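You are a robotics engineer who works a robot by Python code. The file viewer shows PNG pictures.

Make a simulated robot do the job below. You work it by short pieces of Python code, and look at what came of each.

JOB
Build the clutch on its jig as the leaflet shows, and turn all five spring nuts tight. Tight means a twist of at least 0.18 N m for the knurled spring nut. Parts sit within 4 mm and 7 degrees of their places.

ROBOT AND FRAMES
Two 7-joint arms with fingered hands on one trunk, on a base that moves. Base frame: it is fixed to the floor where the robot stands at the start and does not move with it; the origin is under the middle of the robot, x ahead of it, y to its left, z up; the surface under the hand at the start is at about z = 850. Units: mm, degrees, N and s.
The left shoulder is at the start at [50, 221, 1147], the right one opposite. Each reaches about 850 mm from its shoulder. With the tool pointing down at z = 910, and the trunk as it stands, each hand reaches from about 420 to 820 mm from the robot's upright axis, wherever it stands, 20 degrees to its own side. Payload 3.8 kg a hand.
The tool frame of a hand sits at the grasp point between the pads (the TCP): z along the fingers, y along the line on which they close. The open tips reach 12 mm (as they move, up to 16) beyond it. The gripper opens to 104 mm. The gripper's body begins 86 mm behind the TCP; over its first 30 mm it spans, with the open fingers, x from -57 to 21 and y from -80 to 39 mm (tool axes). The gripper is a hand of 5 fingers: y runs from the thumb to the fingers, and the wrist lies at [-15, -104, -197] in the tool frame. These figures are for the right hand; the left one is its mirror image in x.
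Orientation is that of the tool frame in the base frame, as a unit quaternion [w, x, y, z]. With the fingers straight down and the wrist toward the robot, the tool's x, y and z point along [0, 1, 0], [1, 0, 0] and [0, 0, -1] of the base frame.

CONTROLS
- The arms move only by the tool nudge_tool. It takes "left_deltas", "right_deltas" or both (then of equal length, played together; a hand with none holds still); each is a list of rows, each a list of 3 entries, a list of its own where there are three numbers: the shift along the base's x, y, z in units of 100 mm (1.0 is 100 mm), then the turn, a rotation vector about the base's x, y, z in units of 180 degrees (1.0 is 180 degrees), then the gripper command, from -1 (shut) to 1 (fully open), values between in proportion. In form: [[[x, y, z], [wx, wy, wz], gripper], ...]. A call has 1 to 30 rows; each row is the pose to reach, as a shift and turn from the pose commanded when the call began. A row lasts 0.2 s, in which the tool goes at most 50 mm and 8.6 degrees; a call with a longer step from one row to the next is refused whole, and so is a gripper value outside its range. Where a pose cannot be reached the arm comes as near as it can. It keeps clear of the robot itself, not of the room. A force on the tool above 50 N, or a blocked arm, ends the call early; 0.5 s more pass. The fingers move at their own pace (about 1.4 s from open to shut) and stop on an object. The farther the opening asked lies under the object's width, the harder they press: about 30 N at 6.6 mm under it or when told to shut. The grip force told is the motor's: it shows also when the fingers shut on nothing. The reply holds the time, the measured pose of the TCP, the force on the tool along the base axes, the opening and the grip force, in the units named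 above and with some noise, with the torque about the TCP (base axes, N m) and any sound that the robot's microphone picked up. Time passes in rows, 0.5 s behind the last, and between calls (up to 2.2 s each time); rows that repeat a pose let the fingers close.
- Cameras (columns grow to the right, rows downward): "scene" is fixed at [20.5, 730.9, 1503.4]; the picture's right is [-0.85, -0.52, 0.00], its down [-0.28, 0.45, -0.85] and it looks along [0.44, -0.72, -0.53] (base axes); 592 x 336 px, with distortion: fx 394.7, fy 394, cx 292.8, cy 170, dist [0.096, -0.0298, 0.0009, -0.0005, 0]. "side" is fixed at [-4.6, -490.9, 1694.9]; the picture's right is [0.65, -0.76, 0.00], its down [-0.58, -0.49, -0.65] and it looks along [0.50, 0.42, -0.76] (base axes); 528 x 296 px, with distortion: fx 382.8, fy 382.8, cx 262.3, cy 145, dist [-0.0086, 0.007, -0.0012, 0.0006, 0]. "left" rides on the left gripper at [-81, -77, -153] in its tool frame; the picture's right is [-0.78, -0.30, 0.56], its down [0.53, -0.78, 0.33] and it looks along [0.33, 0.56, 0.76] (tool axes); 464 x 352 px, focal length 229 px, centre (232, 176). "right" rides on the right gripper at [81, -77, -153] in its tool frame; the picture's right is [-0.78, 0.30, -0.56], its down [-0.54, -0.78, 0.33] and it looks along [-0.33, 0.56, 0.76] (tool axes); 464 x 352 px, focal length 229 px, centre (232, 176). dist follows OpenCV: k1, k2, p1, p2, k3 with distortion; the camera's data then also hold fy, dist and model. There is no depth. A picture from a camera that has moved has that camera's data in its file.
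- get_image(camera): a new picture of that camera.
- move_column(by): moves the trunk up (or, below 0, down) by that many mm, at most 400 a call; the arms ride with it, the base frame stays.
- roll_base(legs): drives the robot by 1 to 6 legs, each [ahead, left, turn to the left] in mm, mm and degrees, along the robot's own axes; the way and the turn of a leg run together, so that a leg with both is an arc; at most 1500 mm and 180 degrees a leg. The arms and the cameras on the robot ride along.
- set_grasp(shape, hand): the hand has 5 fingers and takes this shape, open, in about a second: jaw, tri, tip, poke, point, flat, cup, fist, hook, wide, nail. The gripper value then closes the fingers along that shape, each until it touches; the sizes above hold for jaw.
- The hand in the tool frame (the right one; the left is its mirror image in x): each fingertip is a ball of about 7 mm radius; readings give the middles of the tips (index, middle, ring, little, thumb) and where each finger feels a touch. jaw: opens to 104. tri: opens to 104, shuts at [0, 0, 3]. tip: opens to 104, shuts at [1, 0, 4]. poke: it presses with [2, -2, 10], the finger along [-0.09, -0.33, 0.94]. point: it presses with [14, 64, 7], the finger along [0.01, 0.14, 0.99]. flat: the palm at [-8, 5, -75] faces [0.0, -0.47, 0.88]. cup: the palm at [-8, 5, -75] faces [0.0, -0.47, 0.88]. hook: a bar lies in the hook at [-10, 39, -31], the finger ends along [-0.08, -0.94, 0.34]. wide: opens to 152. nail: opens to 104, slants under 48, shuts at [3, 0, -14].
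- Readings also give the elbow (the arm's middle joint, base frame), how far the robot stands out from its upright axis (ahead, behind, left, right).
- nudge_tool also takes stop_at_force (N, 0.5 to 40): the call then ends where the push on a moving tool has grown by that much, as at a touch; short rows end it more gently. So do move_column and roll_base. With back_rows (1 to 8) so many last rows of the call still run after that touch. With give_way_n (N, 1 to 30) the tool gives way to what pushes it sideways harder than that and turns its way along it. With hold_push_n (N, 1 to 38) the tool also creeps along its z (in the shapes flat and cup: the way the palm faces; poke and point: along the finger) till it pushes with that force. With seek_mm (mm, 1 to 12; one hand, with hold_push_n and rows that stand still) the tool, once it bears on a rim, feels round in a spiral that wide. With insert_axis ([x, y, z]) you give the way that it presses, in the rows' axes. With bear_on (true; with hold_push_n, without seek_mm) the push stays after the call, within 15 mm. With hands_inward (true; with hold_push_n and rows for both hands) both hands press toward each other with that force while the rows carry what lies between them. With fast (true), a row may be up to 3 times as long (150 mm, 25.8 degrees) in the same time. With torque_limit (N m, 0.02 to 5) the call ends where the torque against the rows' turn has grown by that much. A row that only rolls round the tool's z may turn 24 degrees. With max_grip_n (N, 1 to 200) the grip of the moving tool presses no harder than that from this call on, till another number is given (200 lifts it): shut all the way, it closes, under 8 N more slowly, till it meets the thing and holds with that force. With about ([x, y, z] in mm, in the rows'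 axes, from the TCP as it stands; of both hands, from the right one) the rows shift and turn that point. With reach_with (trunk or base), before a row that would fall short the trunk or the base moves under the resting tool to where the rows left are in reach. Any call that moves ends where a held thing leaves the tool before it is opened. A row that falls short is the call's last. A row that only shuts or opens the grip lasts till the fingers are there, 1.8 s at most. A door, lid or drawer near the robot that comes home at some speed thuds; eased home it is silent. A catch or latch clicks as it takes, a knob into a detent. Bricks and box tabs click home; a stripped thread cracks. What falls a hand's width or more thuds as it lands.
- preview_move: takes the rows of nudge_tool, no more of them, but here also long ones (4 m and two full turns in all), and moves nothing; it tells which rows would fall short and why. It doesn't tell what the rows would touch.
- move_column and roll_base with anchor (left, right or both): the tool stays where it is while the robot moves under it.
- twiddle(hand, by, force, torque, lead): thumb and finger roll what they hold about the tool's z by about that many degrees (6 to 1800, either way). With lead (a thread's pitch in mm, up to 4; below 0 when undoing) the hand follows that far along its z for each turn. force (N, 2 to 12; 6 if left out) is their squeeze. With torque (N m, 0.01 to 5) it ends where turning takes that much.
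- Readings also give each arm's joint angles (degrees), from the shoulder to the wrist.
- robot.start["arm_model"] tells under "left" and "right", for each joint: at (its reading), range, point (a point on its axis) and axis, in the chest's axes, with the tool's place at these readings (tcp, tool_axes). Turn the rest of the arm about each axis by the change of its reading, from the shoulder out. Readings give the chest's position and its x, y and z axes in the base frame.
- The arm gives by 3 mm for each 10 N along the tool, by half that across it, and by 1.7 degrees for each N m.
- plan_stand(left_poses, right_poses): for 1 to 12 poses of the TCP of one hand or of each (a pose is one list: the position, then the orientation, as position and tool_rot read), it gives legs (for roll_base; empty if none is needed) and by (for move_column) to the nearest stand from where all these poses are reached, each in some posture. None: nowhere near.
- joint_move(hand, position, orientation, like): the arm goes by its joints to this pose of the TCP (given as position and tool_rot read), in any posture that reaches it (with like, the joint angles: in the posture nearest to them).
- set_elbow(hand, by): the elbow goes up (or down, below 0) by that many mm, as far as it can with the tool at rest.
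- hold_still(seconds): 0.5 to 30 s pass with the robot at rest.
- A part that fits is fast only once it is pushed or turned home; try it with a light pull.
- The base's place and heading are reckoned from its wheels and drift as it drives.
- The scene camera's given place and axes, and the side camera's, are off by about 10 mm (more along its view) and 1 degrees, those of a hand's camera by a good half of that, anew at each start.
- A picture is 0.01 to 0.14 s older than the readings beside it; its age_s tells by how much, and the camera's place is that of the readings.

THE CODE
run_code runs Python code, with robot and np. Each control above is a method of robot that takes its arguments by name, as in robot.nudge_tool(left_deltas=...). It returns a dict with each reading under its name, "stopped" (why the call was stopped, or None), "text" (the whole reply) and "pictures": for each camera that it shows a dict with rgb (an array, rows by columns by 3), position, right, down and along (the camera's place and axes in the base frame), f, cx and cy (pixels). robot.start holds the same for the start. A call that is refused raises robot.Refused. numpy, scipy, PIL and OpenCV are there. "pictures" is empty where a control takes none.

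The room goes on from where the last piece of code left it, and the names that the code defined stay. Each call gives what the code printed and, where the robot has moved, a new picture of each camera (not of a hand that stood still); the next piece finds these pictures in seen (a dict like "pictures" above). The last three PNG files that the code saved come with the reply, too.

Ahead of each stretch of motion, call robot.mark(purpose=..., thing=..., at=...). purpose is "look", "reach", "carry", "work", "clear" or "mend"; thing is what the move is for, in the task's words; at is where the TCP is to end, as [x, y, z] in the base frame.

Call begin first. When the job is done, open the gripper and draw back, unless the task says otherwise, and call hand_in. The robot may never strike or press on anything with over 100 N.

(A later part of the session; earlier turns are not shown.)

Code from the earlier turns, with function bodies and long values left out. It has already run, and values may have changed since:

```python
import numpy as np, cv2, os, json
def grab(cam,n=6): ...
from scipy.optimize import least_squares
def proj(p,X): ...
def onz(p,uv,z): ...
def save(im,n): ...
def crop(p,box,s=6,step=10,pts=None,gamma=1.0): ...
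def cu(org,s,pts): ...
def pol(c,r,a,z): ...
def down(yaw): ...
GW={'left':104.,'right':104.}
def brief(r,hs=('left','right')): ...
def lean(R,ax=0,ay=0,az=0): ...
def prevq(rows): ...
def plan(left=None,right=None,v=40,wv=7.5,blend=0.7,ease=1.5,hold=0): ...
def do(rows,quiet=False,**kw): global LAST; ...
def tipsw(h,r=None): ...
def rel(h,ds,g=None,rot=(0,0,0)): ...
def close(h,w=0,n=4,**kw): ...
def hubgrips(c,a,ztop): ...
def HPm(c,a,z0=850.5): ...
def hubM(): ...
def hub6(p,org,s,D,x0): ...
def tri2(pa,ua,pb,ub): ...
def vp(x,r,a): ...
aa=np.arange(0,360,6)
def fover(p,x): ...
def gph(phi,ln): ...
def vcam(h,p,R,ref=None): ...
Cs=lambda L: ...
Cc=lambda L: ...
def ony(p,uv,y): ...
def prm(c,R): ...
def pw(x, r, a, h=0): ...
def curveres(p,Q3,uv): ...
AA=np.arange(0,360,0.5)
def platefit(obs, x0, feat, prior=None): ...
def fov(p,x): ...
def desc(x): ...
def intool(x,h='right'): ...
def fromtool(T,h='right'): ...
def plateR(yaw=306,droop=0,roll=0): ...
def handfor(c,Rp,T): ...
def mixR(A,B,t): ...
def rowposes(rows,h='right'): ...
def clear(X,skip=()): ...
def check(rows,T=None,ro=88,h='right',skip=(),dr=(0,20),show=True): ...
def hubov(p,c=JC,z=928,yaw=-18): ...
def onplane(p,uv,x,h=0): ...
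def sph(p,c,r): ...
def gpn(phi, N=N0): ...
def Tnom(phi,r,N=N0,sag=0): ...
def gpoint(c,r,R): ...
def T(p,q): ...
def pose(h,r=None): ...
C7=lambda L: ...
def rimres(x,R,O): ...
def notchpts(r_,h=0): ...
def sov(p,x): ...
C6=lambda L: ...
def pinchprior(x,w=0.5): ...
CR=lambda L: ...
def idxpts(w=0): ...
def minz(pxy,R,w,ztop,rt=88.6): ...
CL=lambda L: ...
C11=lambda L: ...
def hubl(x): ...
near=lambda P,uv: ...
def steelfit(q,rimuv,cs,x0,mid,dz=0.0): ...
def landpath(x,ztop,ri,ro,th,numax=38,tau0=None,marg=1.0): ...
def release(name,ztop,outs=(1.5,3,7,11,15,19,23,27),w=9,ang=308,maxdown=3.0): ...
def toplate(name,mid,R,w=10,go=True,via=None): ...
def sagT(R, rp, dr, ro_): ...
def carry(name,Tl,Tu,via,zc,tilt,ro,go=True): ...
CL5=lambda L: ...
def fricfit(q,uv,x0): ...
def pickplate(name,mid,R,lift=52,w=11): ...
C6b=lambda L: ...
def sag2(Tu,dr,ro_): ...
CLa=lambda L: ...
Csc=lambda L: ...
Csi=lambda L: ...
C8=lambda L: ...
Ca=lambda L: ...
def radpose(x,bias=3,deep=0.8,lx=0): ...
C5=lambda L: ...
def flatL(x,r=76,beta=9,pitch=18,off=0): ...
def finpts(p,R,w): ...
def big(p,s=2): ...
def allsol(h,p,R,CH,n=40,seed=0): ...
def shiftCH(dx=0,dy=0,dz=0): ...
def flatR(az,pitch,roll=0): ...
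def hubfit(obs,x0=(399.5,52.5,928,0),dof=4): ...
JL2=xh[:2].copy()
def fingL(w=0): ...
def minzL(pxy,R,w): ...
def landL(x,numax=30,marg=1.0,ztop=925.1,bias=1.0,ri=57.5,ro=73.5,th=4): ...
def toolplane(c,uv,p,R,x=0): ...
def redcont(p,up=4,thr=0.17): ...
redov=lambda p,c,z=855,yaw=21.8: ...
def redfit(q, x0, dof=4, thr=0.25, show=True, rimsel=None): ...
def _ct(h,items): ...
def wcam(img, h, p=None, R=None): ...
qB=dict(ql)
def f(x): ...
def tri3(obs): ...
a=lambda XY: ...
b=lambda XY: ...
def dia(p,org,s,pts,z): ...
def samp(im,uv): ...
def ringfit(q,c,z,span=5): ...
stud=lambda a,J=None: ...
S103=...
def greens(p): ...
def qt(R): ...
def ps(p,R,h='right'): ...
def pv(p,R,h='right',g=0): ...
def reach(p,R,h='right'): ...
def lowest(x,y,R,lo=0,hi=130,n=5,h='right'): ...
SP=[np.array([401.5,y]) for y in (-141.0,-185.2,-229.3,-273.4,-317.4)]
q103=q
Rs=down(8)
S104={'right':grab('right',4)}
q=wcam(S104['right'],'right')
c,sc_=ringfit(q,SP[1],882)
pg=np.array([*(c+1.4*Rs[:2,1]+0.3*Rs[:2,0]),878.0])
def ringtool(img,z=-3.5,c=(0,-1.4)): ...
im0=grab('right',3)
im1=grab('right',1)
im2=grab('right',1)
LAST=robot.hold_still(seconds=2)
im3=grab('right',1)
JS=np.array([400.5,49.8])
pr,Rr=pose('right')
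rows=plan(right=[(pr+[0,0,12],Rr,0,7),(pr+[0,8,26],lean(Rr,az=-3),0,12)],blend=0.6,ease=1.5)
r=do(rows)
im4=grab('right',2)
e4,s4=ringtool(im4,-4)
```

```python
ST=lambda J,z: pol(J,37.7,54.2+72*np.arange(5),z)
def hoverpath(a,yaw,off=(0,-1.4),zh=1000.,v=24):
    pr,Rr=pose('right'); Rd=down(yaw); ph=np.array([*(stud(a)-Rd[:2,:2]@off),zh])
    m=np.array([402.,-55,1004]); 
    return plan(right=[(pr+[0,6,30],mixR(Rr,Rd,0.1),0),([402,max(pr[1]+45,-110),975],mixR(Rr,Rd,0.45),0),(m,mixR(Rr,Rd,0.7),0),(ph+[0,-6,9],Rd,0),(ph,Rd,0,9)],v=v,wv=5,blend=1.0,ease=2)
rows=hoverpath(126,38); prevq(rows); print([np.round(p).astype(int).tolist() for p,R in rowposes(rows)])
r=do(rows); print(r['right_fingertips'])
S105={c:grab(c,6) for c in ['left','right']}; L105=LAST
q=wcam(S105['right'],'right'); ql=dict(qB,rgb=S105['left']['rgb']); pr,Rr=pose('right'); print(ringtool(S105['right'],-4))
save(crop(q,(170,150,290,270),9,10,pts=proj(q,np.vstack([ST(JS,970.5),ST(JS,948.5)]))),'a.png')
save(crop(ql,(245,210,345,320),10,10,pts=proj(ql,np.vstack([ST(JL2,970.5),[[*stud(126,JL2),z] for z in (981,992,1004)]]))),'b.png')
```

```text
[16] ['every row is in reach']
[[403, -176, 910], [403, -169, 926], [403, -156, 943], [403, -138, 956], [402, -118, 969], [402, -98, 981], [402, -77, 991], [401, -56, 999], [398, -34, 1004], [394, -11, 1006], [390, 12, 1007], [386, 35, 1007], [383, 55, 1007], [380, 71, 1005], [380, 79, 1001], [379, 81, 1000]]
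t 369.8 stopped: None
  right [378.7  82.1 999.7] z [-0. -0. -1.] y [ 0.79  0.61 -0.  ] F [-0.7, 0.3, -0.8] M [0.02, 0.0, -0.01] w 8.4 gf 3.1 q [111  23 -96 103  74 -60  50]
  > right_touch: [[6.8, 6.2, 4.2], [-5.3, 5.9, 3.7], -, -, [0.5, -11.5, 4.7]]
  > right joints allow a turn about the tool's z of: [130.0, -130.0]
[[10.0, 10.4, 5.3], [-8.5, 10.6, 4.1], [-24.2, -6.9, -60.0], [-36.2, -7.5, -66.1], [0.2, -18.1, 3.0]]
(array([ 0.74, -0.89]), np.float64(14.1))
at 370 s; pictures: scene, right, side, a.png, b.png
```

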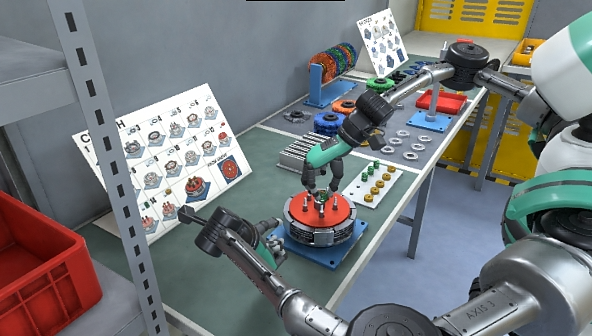

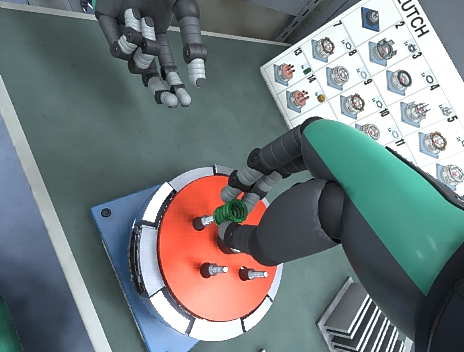

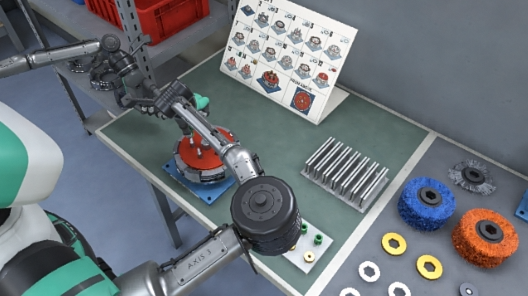

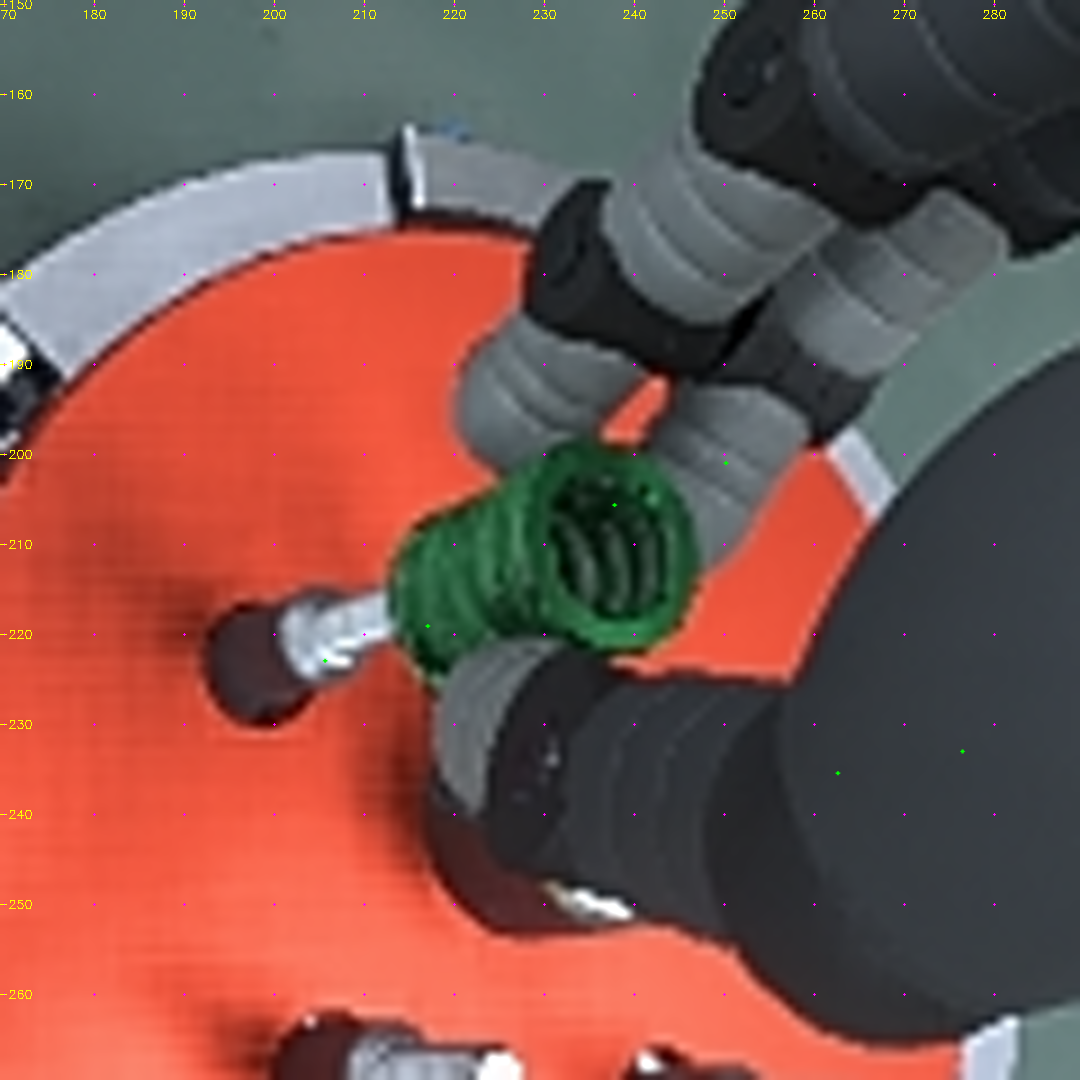

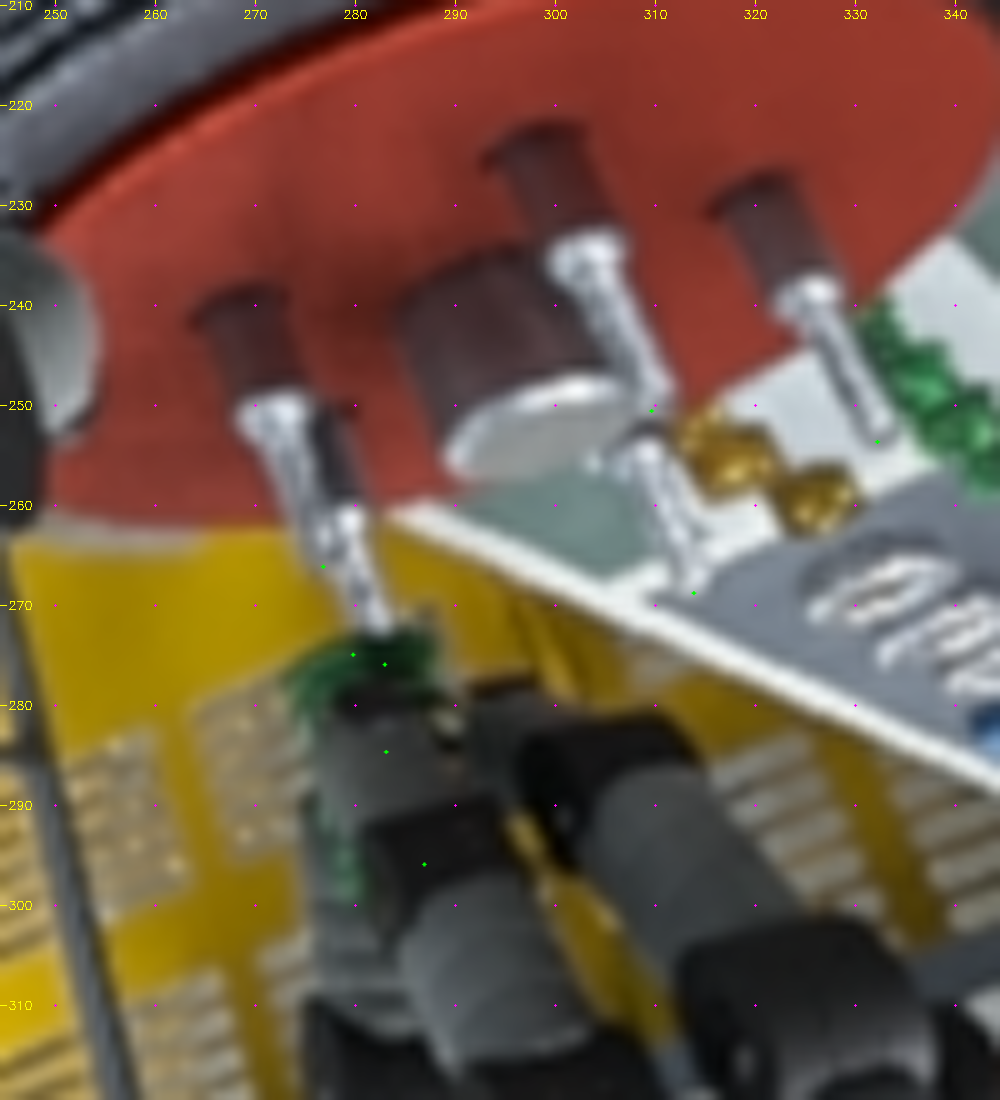

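```python
def rimfit(q,c,z=935.,R=73.0,freez=True,thr=0.3,freeR=False):
    cs=[uv for uv,par in redcont(q,thr=thr) if par<0 and len(uv)>150]; uv=np.vstack(cs)[::5]
    uv=uv[(uv[:,0]>1)&(uv[:,1]>1)&(uv[:,0]<462)&(uv[:,1]<350)]
    def model(x):
        z_=x[2] if freez else z; R_=x[3] if freeR else R; u=q['position'][:2]-x[:2]
        near=(np.c_[np.cos(np.radians(AA)),np.sin(np.radians(AA))]@u)>R_
        M=pol(x[:2],R_,AA,z_); M[near,2]-=5.0; return M
    x=np.array([*c,z,R])
    for tol in (6,2):
        sel=uv[np.abs(curveres(q,model(x),uv))<tol]; P=proj(q,model(x)); sel=sel[np.linalg.norm(P[None]-sel[:,None],axis=2).min(1)<tol+3]
        s=least_squares(lambda x:np.r_[curveres(q,model(x),sel),0.5*(x[2]-z),0.01*(x[3]-R)],x,loss='cauchy',f_scale=0.4); x=s.x
    return x,len(sel),round(float(np.median(np.abs(s.fun))),2)
tipsuv=cu((40,40),7,[(227,264),(584,153),(901,392),(839,678),(407,641)])
xh3,res,lab=hubfit([(q103,tipsuv)],x0=(400.5,49,928.5,0)); print('studs',np.round(xh3,1),res)
print(rimfit(q103,xh3[:2],xh3[2]+6.3,freez=False,freeR=True))
print(rimfit(q103,xh3[:2],xh3[2]+6.3))
print(rimfit(q,JS)); 
sh=onz(q,cu((170,150),9,[(325,637)]),948.5)[0]; print('shoulder',sh,'-> hub',sh[:2]-stud(126,np.zeros(2)))
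t2=onz(q,cu((0,0),1,[(226,269),(266,274.5)]),970.5); print(t2[:,:2]-[stud(198,np.zeros(2)),stud(270,np.zeros(2))])
save(crop(q,(190,200,290,290),11,10,pts=proj(q,np.vstack([pol(sh[:2],5.25,aa[::3],948.5),pol(sh[:2],5.25,aa[::3],935)]))),'a.png')
```

```text
studs [400.9  48.2 929.7  -0. ] [ 0.3  0.  -0.1 -0.3  0.1  0.  -0.2 -0.1 -0.1  0.3]
(array([400.82,  48.12, 936.  ,  73.46]), 381, 0.32)
(array([400.17,  47.67, 937.27,  73.  ]), 381, 0.32)
(array([400.31,  52.15, 935.7 ,  73.  ]), 291, 0.23)
shoulder [379.43  82.41 948.5 ] -> hub [401.69  51.99]
[[401.38  51.98]
 [401.08  51.36]]
at 370 s; pictures: a.png
```

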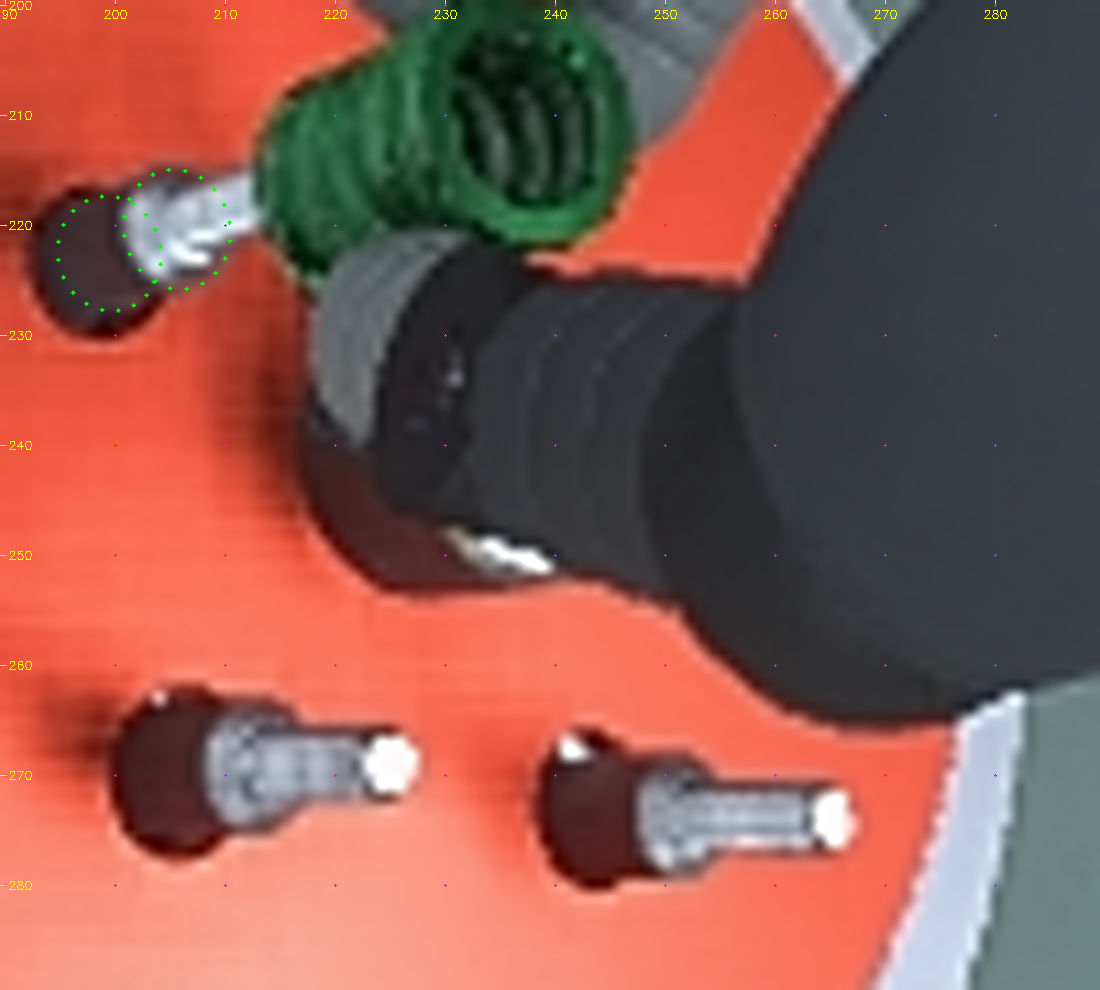

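```python
def lower(d,zs,**kw):
    return do({'right_deltas':[[[d[0]/100*min(1,(i+1)/2),d[1]/100*min(1,(i+1)/2),z/100],[0,0,0],-1] for i,z in enumerate(zs)]},**kw)
pr,Rr=pose('right'); dz=954.3-pr[2]
r=lower((1.4,0.7),np.array([0.06,0.16,0.27,0.38,0.49,0.59,0.67,0.74,0.81,0.88,0.95,1.0])*dz,stop_at_force=2.5); print(r['right_fingertips'])
S106={c:grab(c,4) for c in ['left','right']}
q=wcam(S106['right'],'right'); ql=dict(qB,rgb=S106['left']['rgb']); print(ringtool(S106['right'],-4))
save(np.hstack([crop(q,(185,165,275,260),8,10),crop(ql,(245,205,340,300),8,10)]),'a.png')
```

```text
t 372.5 stopped: None
  right [379.6  82.  954.9] z [-0. -0. -1.] y [ 0.79  0.61 -0.  ] F [0.0, 0.0, -0.7] M [0.02, -0.03, -0.04] w 9.2 gf 2.7 q [ 108   23 -100  104   69  -56   53]
  > right_touch: [[6.0, 5.0, 4.4], [-5.2, 5.0, 4.2], -, -, [0.5, -11.9, 2.6]]
  > right joints allow a turn about the tool's z of: [130.0, -130.0]
[[10.0, 10.4, 5.3], [-7.4, 9.1, 4.0], [-24.2, -6.9, -60.0], [-36.2, -7.5, -66.1], [0.2, -18.1, 3.0]]
(array([ 0.67, -1.65]), np.float64(12.9))
at 373 s; pictures: scene, right, side, a.png
```

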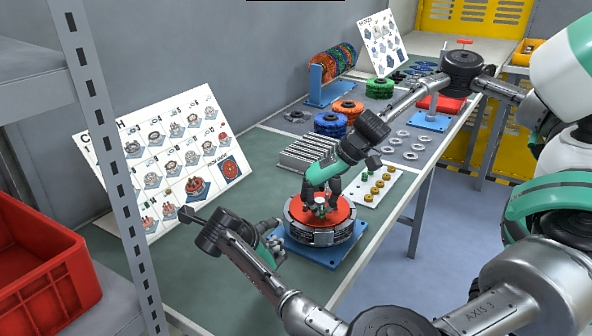

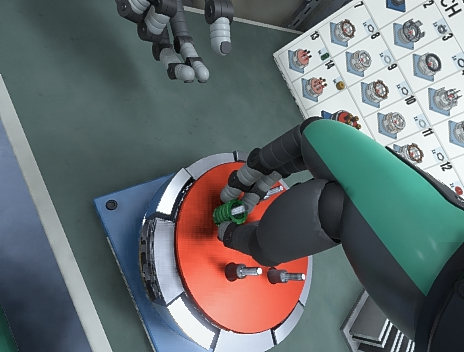

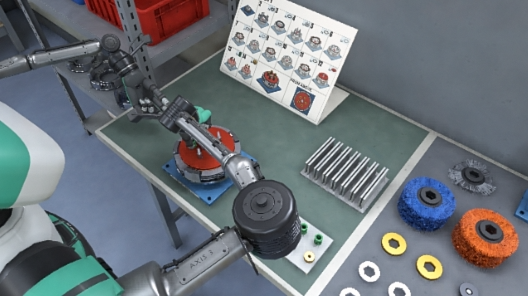

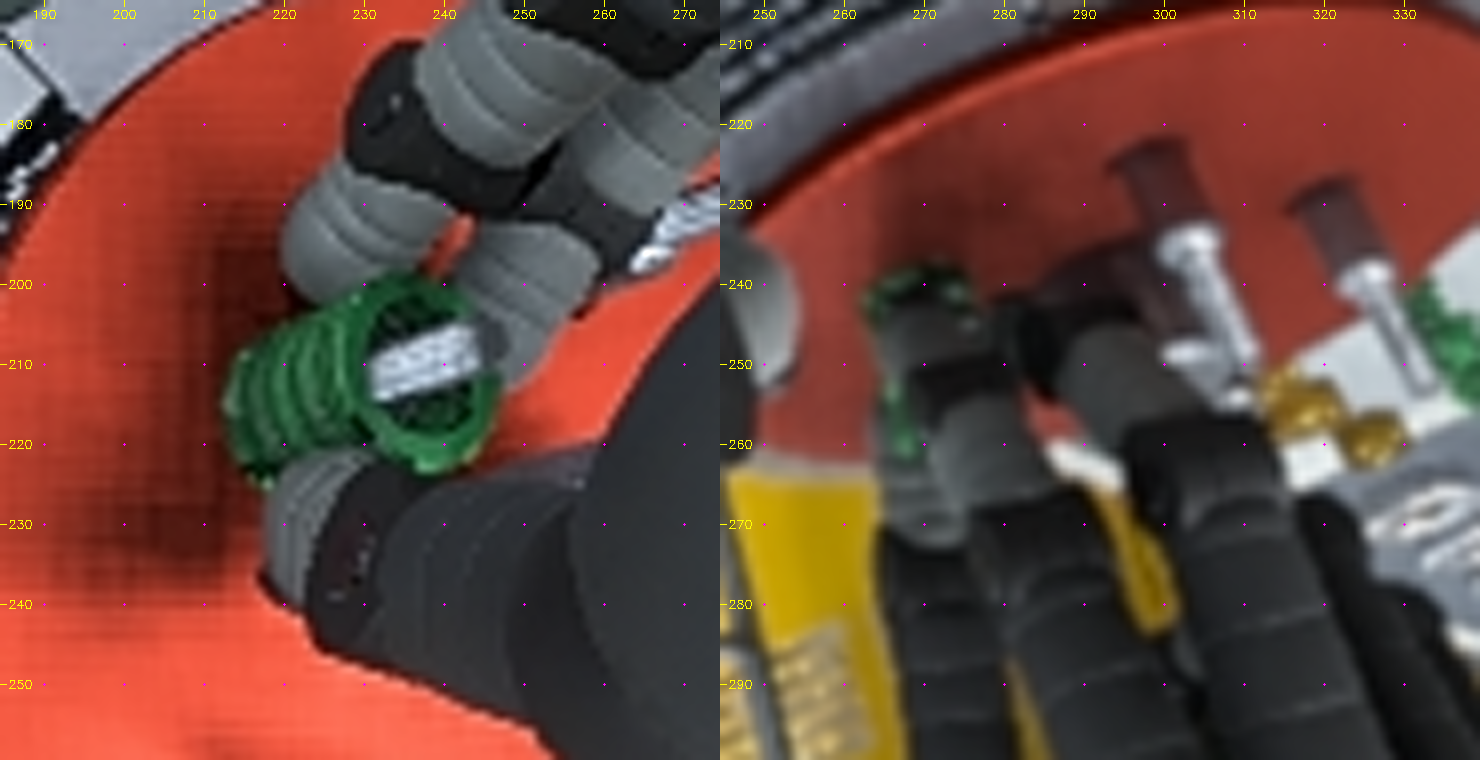

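```python
def nextpre(xy,yaw,zpre,w,wrel,name,zg,zup=1003):
    pr,Rr=pose('right'); robot.mark(purpose='clear',thing=name,at=[pr[0],pr[1],995])
    r=do(rel('right',[(0,0,0.3)],g=wrel),quiet=True,max_grip_n=200)
    pr,Rr=pose('right'); Rs=down(yaw); pre=np.array([*xy,zpre]); k=min(1,100/max(1,pr[1]-xy[1]))
    rows=plan(right=[([pr[0],pr[1],987],Rr,wrel,15),([pr[0]+(xy[0]-pr[0])*.15,pr[1]-25,zup],mixR(Rr,Rs,0.1),wrel+3,28),([pr[0]+(xy[0]-pr[0])*.6,min(-55,pr[1]-60),zup-6],mixR(Rr,Rs,0.6),w),(pre+[0,6,32],Rs,w,34),(pre,Rs,w,16)],v=38,wv=7.5,blend=0.8,ease=1.5)
    robot.mark(purpose='reach',thing=name,at=[*map(float,xy),zg]); return do(rows)
def pickspring(i,yaw):
    Rs=down(yaw); q=wcam(grab('right',4),'right'); c,s=ringfit(q,SP[i],882); print('spring',np.round(c,1),s); assert np.linalg.norm(c-SP[i])<4 and s>8
    pg=np.array([*(c+1.4*Rs[:2,1]+0.0*Rs[:2,0]),878.0])
    r=do(plan(right=[(pg+[0,0,15],Rs,35,10),(pg,Rs,30,7)],blend=0.5,ease=1.3))
    e,s=ringtool(grab('right',3),-4); print('in tool',e,s)
    if abs(e[0])>1.3 or abs(e[1]+1.4)>2.5: return False
    r=close('right',0,2,max_grip_n=3); print(r['right_fingertips'])
    t=r.get('right_touch'); return 6<r['right_width']<12 and '-, -, -,' not in r['text'].split('right_touch')[1].split('\n')[0]
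def hoverspring(a,yaw):
    rows=hoverpath(a,yaw); robot.mark(purpose='carry',thing='spring',at=[*stud(a).tolist(),955]); r=do(rows); print(r['right_fingertips'])
    S={c:grab(c,4) for c in ['left','right']}; q=wcam(S['right'],'right'); ql=dict(qB,rgb=S['left']['rgb']); pr,Rr=pose('right')
    e,s=ringtool(S['right'],-4); x,n,m=rimfit(q,JS,R=73.45); J=x[:2]+[0.1,0.1]; d=stud(a,J)-(pr[:2]+Rr[:2,:2]@e); print('in tool',e,s,'hub',np.round(x,1),n,m,'shift',np.round(d,1))
    save(np.hstack([crop(q,(175,165,285,285),7,10,pts=proj(q,np.vstack([ST(J,970.5),ST(J,948.5)]))),crop(ql,(250,200,360,320),7,10,pts=proj(ql,np.array([[*stud(a,JL2),z] for z in (970.5,981,992,1004)])))]),'a.png')
    return d,S
def hoverpath(a,yaw,off=(0,-1.4),zh=1000.,v=26):
    pr,Rr=pose('right'); Rd=down(yaw); ph=np.array([*(stud(a)-Rd[:2,:2]@off),zh])
    return plan(right=[(pr+[0,0,16],Rr,0,9),(pr+[0,14,52],mixR(Rr,Rd,0.1),0),([402,-110,982],mixR(Rr,Rd,0.5),0),([402,-55,1006],mixR(Rr,Rd,0.75),0),(ph+[0,-6,9],Rd,0),(ph,Rd,0,9)],v=v,wv=5.5,blend=0.9,ease=1.5)
SP=[np.array([401.6,y]) for y in (-141.0,-185.6,-229.7,-273.7,-317.7)]
r=nextpre(SP[2]+1.4*down(20)[:2,1],20,906,37,22,'spring',878)
if pickspring(2,20): d,S107=hoverspring(54,2)
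```

```text
t 377.5 stopped: None
  right [ 403.  -228.8  905.9] z [-0.  0. -1.] y [ 0.94  0.35 -0.  ] F [1.0, -0.1, -0.7] M [0.0, 0.02, 0.02] w 35.3 gf 0.0 q [ 103   71 -106  116   67  -48   34]
  > right joints allow a turn about the tool's z of: [140.0, -190.0]
spring [ 400.7 -229.7] 22.8
t 378.9 stopped: None
  right [ 403.2 -229.3  878.7] z [ 0.  0. -1.] y [0.94 0.34 0.  ] F [-0.4, 1.2, 0.5] M [0.0, 0.0, 0.0] w 30.0 gf 0.1 q [ 100   70 -106  116   63  -45   37]
  > right joints allow a turn about the tool's z of: [140.0, -190.0]
in tool [ 0.98 -0.27] 18.5
t 380.4 stopped: None
  right [ 403.  -229.5  878.7] z [ 0.  0. -1.] y [0.94 0.34 0.  ] F [-0.6, -0.3, 1.2] M [0.0, -0.06, 0.02] w 11.9 gf 2.9 q [ 100   70 -106  116   63  -45   37]
  > left_mean force: [0.14, -0.14, -0.05]
  > right_mean force: [-0.11, 0.06, 0.23]
  > right_touch: [[5.7, 5.6, 3.6], [-4.9, 4.4, 3.8], -, -, [-0.3, -11.7, 2.1]]
  > right joints allow a turn about the tool's z of: [140.0, -190.0]
[[8.5, 12.8, 3.0], [-9.6, 9.4, 3.7], [-23.1, -7.0, -57.3], [-36.1, -7.9, -63.3], [-0.3, -18.2, 2.9]]
t 384.4 stopped: None
  right [423.7  80.6 999.7] z [-0. -0. -1.] y [ 1.    0.04 -0.  ] F [-0.2, 0.5, -1.5] M [-0.02, 0.02, -0.02] w 10.5 gf 3.0 q [110  12 -97  92  66 -78  82]
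  > right_touch: [[5.0, 6.0, 4.5], [-4.7, 5.3, 3.9], -, -, [-0.8, -11.7, 3.1]]
  > right joints allow a turn about the tool's z of: [80.0, -130.0]
[[7.7, 11.6, 3.5], [-9.5, 8.8, 3.7], [-25.5, -6.6, -59.8], [-35.9, -6.5, -65.8], [-0.3, -18.2, 2.9]]
in tool [ 1.49 -2.21] 9.3 hub [400.7  50.6 935.5  73.4] 289 0.2 shift [ 1.4 -0.7]
at 384 s; pictures: scene, right, side, a.png
```

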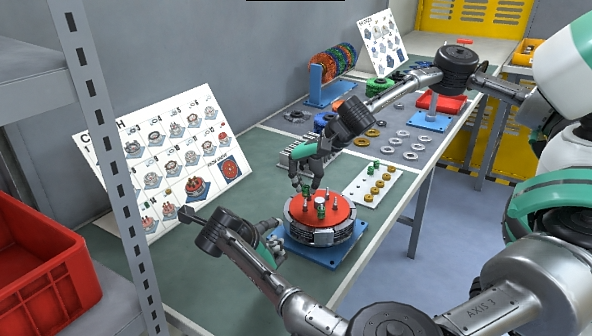

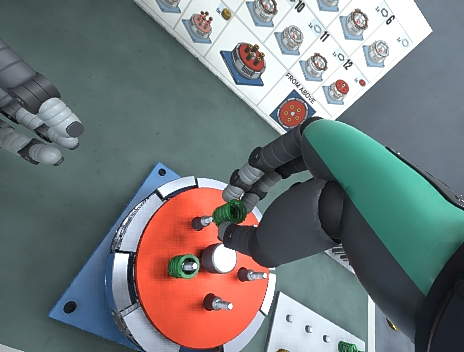

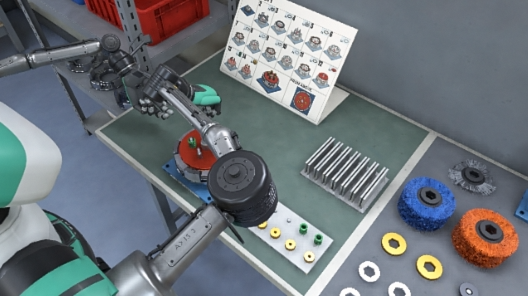

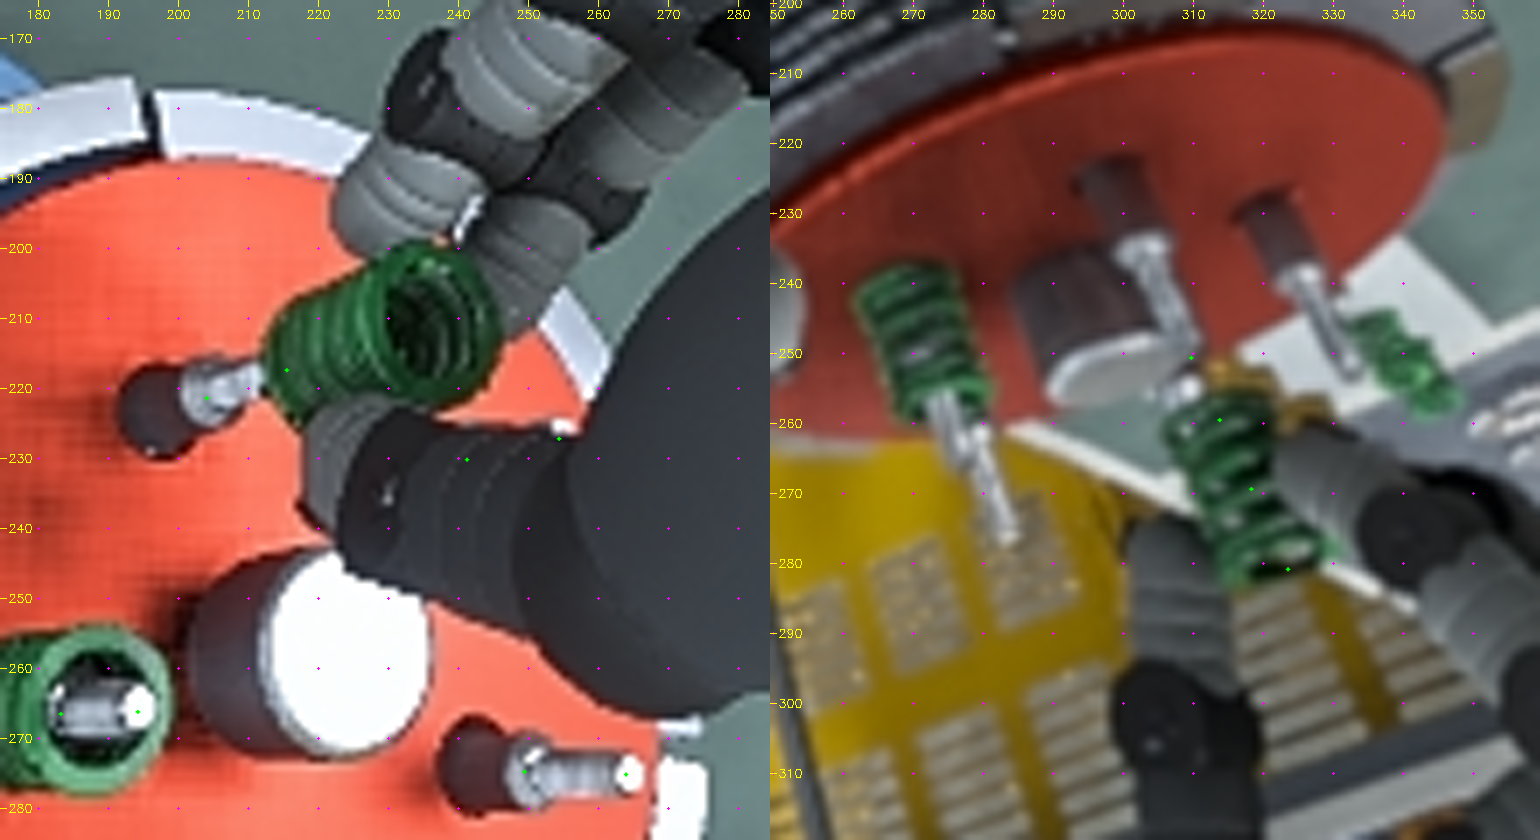

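```python
ZS=np.array([0.06,0.16,0.27,0.38,0.49,0.59,0.67,0.74,0.81,0.88,0.95,1.0])
def setspring(d):
    pr,Rr=pose('right'); r=lower(d,ZS*(954.3-pr[2]),stop_at_force=2.5)
    im=grab('right',2); e,s=ringtool(im,-4); print('after',e,s); save(crop(im,(185,165,275,260),8,10),'b.png')
    return pose('right')[0][2]<957 and r['stopped'] is None and np.linalg.norm(e-[0.6,-1.4])<2.5
if setspring((0.9,-0.2)):
    r=nextpre(SP[3]+1.4*down(40)[:2,1],40,906,37,22,'spring',878)
    if pickspring(3,40): d,S108=hoverspring(198,98)
```

```text
t 387.2 stopped: None
  right [424.8  81.3 954.8] z [ 0. -0. -1.] y [ 1.    0.04 -0.  ] F [0.4, -0.3, 1.3] M [-0.02, -0.03, 0.02] w 10.5 gf 3.4 q [ 108   11 -101   92   63  -75   85]
  > right_touch: [[5.4, 6.3, 4.1], [-5.3, 5.2, 4.2], -, -, [0.4, -12.5, 2.5]]
  > right joints allow a turn about the tool's z of: [80.0, -130.0]
after [ 1.26 -2.07] 9.0
t 392.6 stopped: None
  right [ 401.5 -274.2  905.6] z [ 0. -0. -1.] y [ 0.77  0.64 -0.  ] F [-0.5, -0.2, 0.1] M [0.01, 0.02, 0.0] w 33.0 gf 0.1 q [ 100   76 -100  108   94  -45  -11]
  > right joints allow a turn about the tool's z of: [170.0, -160.0]
spring [ 400.7 -273.4] 12.1
t 393.9 stopped: None
  right [ 402.3 -270.5  879. ] z [-0. -0. -1.] y [ 0.77  0.64 -0.  ] F [-0.3, -0.3, 0.2] M [-0.03, 0.0, -0.01] w 27.9 gf 0.2 q [  97   75 -102  107   93  -42  -11]
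  > right joints allow a turn about the tool's z of: [170.0, -160.0]
in tool [-1.35 -1.38] 12.4
at 394 s; pictures: scene, right, side, b.png
```

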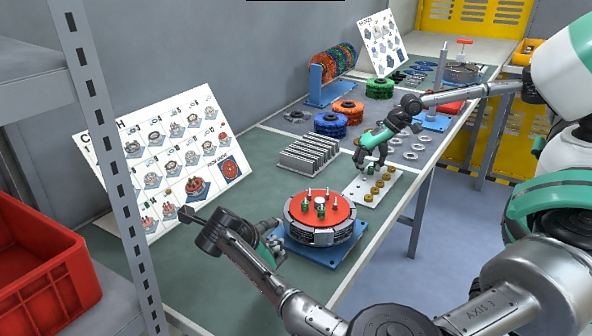

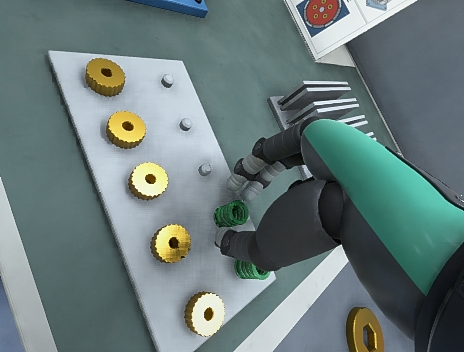

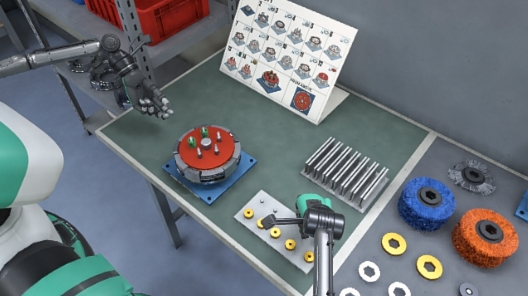

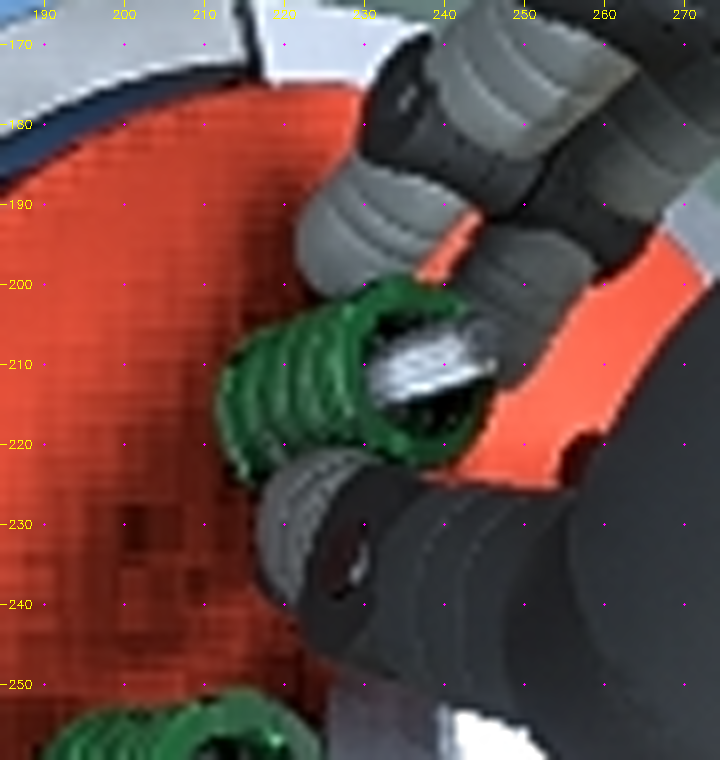

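```python
pr,Rr=pose('right'); d=-1.3*Rr[:,0]; d[2]=-0.5
r=do(rel('right',[d,d],g=0),max_grip_n=3); print(r['right_fingertips'])
e,s=ringtool(grab('right',3),-4); print(e,s)
tp=np.array(r['right_fingertips'])
if 6<r['right_width']<12.5 and abs(tp[0,1]-tp[1,1])<3.5 and abs(e[0])<1.5: d,S108=hoverspring(198,98)
```

```text
t 394.8 stopped: None
  right [ 403.9 -272.6  878.8] z [ 0. -0. -1.] y [ 0.77  0.64 -0.  ] F [0.0, -0.4, -0.2] M [-0.01, 0.0, 0.02] w 12.6 gf 0.0 q [  97   75 -101  107   93  -42  -11]
  > right_touch: [[5.9, 6.9, 3.1], [-4.7, 5.7, 3.6], -, -, [0.5, -11.2, 2.7]]
  > right joints allow a turn about the tool's z of: [170.0, -160.0]
[[9.4, 11.5, 3.9], [-8.0, 11.0, 4.6], [-25.3, -6.5, -55.9], [-35.8, -8.0, -61.7], [-0.9, -18.7, 3.1]]
[ 1.06 -0.64] 11.0
at 395 s; pictures: scene, right, side
```

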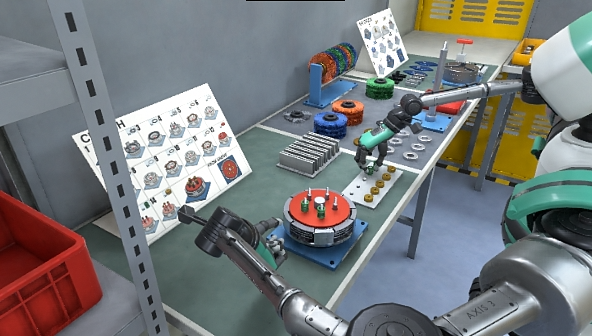

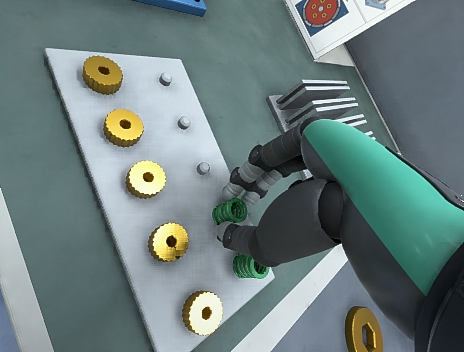

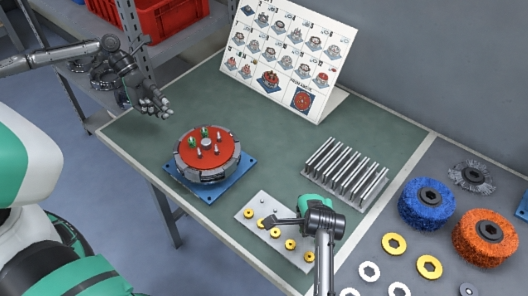

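```python
r=close('right',0,1,max_grip_n=3); print(r['right_fingertips'])
e,s=ringtool(grab('right',3),-4); print(e,s)
tp=np.array(r['right_fingertips'])
if 6<r['right_width']<13 and r['right_grasp_force']>2 and abs(tp[0,1]-tp[1,1])<3.5 and abs(e[0])<1.6: d,S108=hoverspring(198,98)
```

```text
t 395.5 stopped: None
  right [ 403.9 -272.6  878.7] z [ 0. -0. -1.] y [ 0.77  0.64 -0.  ] F [0.0, -0.3, 0.0] M [0.0, -0.01, -0.01] w 13.0 gf 2.8 q [  97   75 -101  107   93  -42  -11]
  > left_mean force: [-0.03, -0.03, 0.25]
  > right_mean force: [-0.27, -0.15, 0.26]
  > right_touch: [[6.9, 7.3, 4.1], [-4.3, 4.6, 3.5], -, -, [0.6, -11.2, 2.9]]
  > right joints allow a turn about the tool's z of: [170.0, -160.0]
[[9.1, 13.0, 4.0], [-7.5, 9.2, 3.6], [-25.0, -6.4, -60.6], [-35.8, -7.4, -65.6], [0.3, -16.4, 2.9]]
[2.34 0.52] 14.7
at 395 s; pictures: scene, side
```

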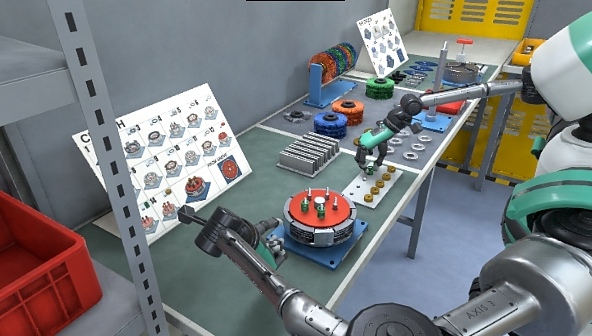

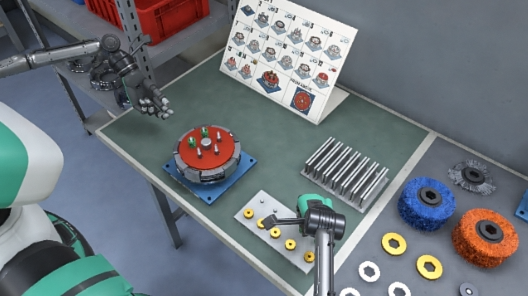

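```python
robot.mark(purpose='mend',thing='spring',at=pose('right')[0].tolist())
pr,Rr=pose('right'); d=1.3*Rr[:,0]+0.8*Rr[:,1]
r=do(rel('right',[0*d,d],g=27),max_grip_n=200); print(r['right_fingertips'])
im=grab('right',4); e,s=ringtool(im,-4); print(e,s)
qq=wcam(im,'right',np.array([0,0,1000.]),down(0))
save(np.hstack([crop(i,(205,175,270,245),10,10,pts=proj(qq,np.vstack([pol([-1.4,-0.5],9.5,aa[::3],1004),pol([-1.4,-0.5],9.5,aa[::3],981.5)]))) for i in (im0,im)]),'a.png')
```

```text
t 397.1 stopped: None
  right [ 403.5 -270.7  877.3] z [ 0. -0. -1.] y [ 0.77  0.64 -0.  ] F [0.4, 0.1, 0.3] M [0.0, 0.01, 0.02] w 27.4 gf 0.0 q [  97   75 -102  107   93  -42  -11]
  > right joints allow a turn about the tool's z of: [170.0, -160.0]
[[9.5, 20.7, 4.4], [-8.3, 20.1, 3.7], [-25.6, -7.2, -56.4], [-35.4, -7.7, -61.9], [-0.2, -21.8, 2.9]]
[ 0.3 -1.1] 16.0
at 397 s; pictures: scene, right, side, a.png
```

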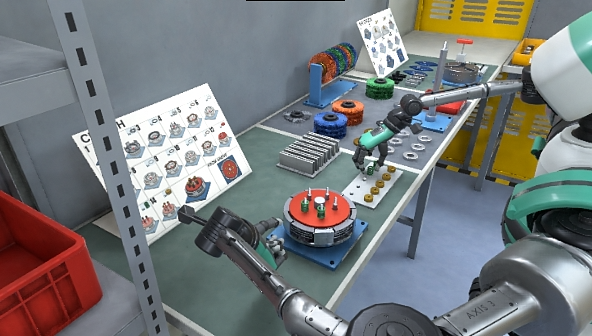

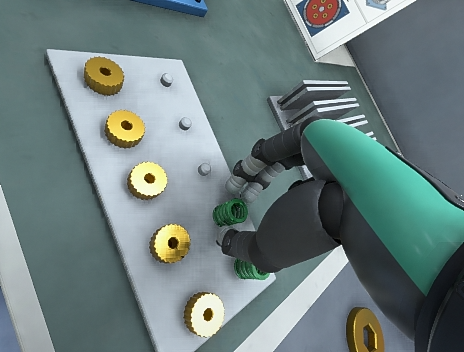

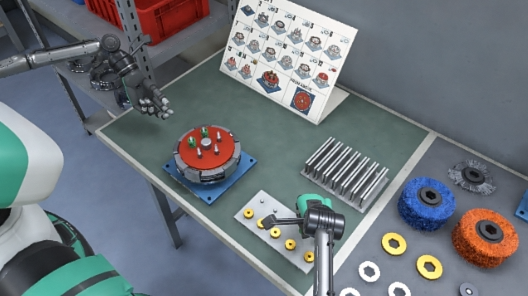

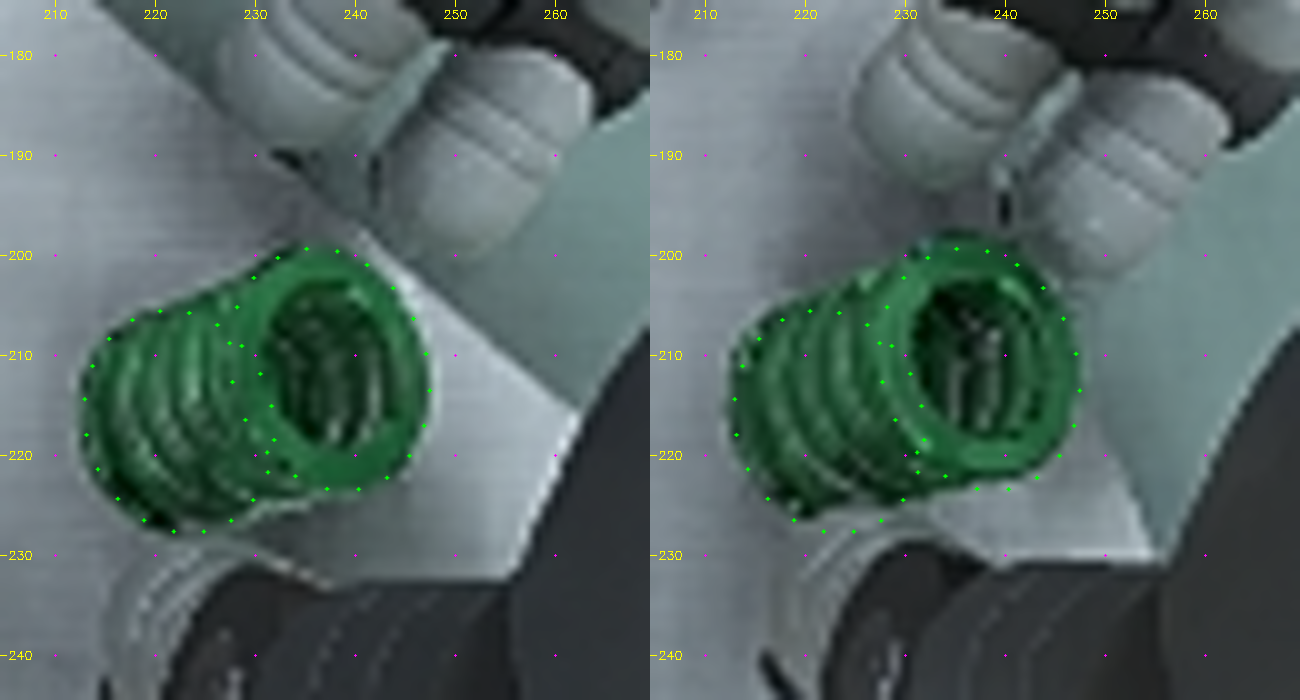

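```python
robot.mark(purpose='reach',thing='spring',at=pose('right')[0].tolist())
r=close('right',0,2,max_grip_n=3); print(r['right_fingertips'])
e,s=ringtool(grab('right',3),-4); print(e,s)
tp=np.array(r['right_fingertips'])
if 6<r['right_width']<13 and r['right_grasp_force']>2 and abs(tp[0,1]-tp[1,1])<3.0 and abs(e[0])<1.8: d,S108=hoverspring(198,98)
```

```text
t 398.4 stopped: None
  right [ 403.5 -270.7  877.5] z [ 0. -0. -1.] y [ 0.77  0.64 -0.  ] F [0.5, 0.2, 0.5] M [0.0, 0.01, 0.01] w 11.4 gf 3.2 q [  97   75 -102  107   93  -42  -11]
  > left_mean force: [0.25, 0.02, -0.11]
  > right_mean force: [0.15, 0.01, 0.39]
  > right_touch: [[6.3, 4.9, 4.7], [-5.4, 4.9, 3.4], -, -, [0.4, -12.4, 2.9]]
  > right joints allow a turn about the tool's z of: [170.0, -160.0]
[[9.4, 10.1, 4.7], [-9.2, 9.1, 4.4], [-24.7, -6.6, -56.9], [-37.0, -7.8, -63.0], [0.4, -19.1, 3.0]]
[-0.19 -1.92] 11.4
t 402.7 stopped: None
  right [ 363.9   39.7 1000.4] z [-0. -0. -1.] y [-0.14  0.99  0.  ] F [0.8, 0.8, 0.6] M [0.0, 0.02, 0.0] w 10.1 gf 2.6 q [104  28 -90  90 119 -64 -42]
  > right_touch: [[4.9, 5.1, 4.3], [-5.0, 5.2, 4.0], -, -, [-1.1, -13.0, 2.2]]
  > right joints allow a turn about the tool's z of: [220.0, -120.0]
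[[9.5, 9.9, 4.2], [-9.2, 9.1, 4.4], [-25.2, -6.3, -61.4], [-36.9, -6.7, -66.9], [-1.7, -19.2, 2.2]]
in tool [ 2.23 -5.24] 15.2 hub [400.8  51.3 935.5  73.4] 232 0.3 shift [2.7 5.4]
at 403 s; pictures: scene, right, side, a.png
```

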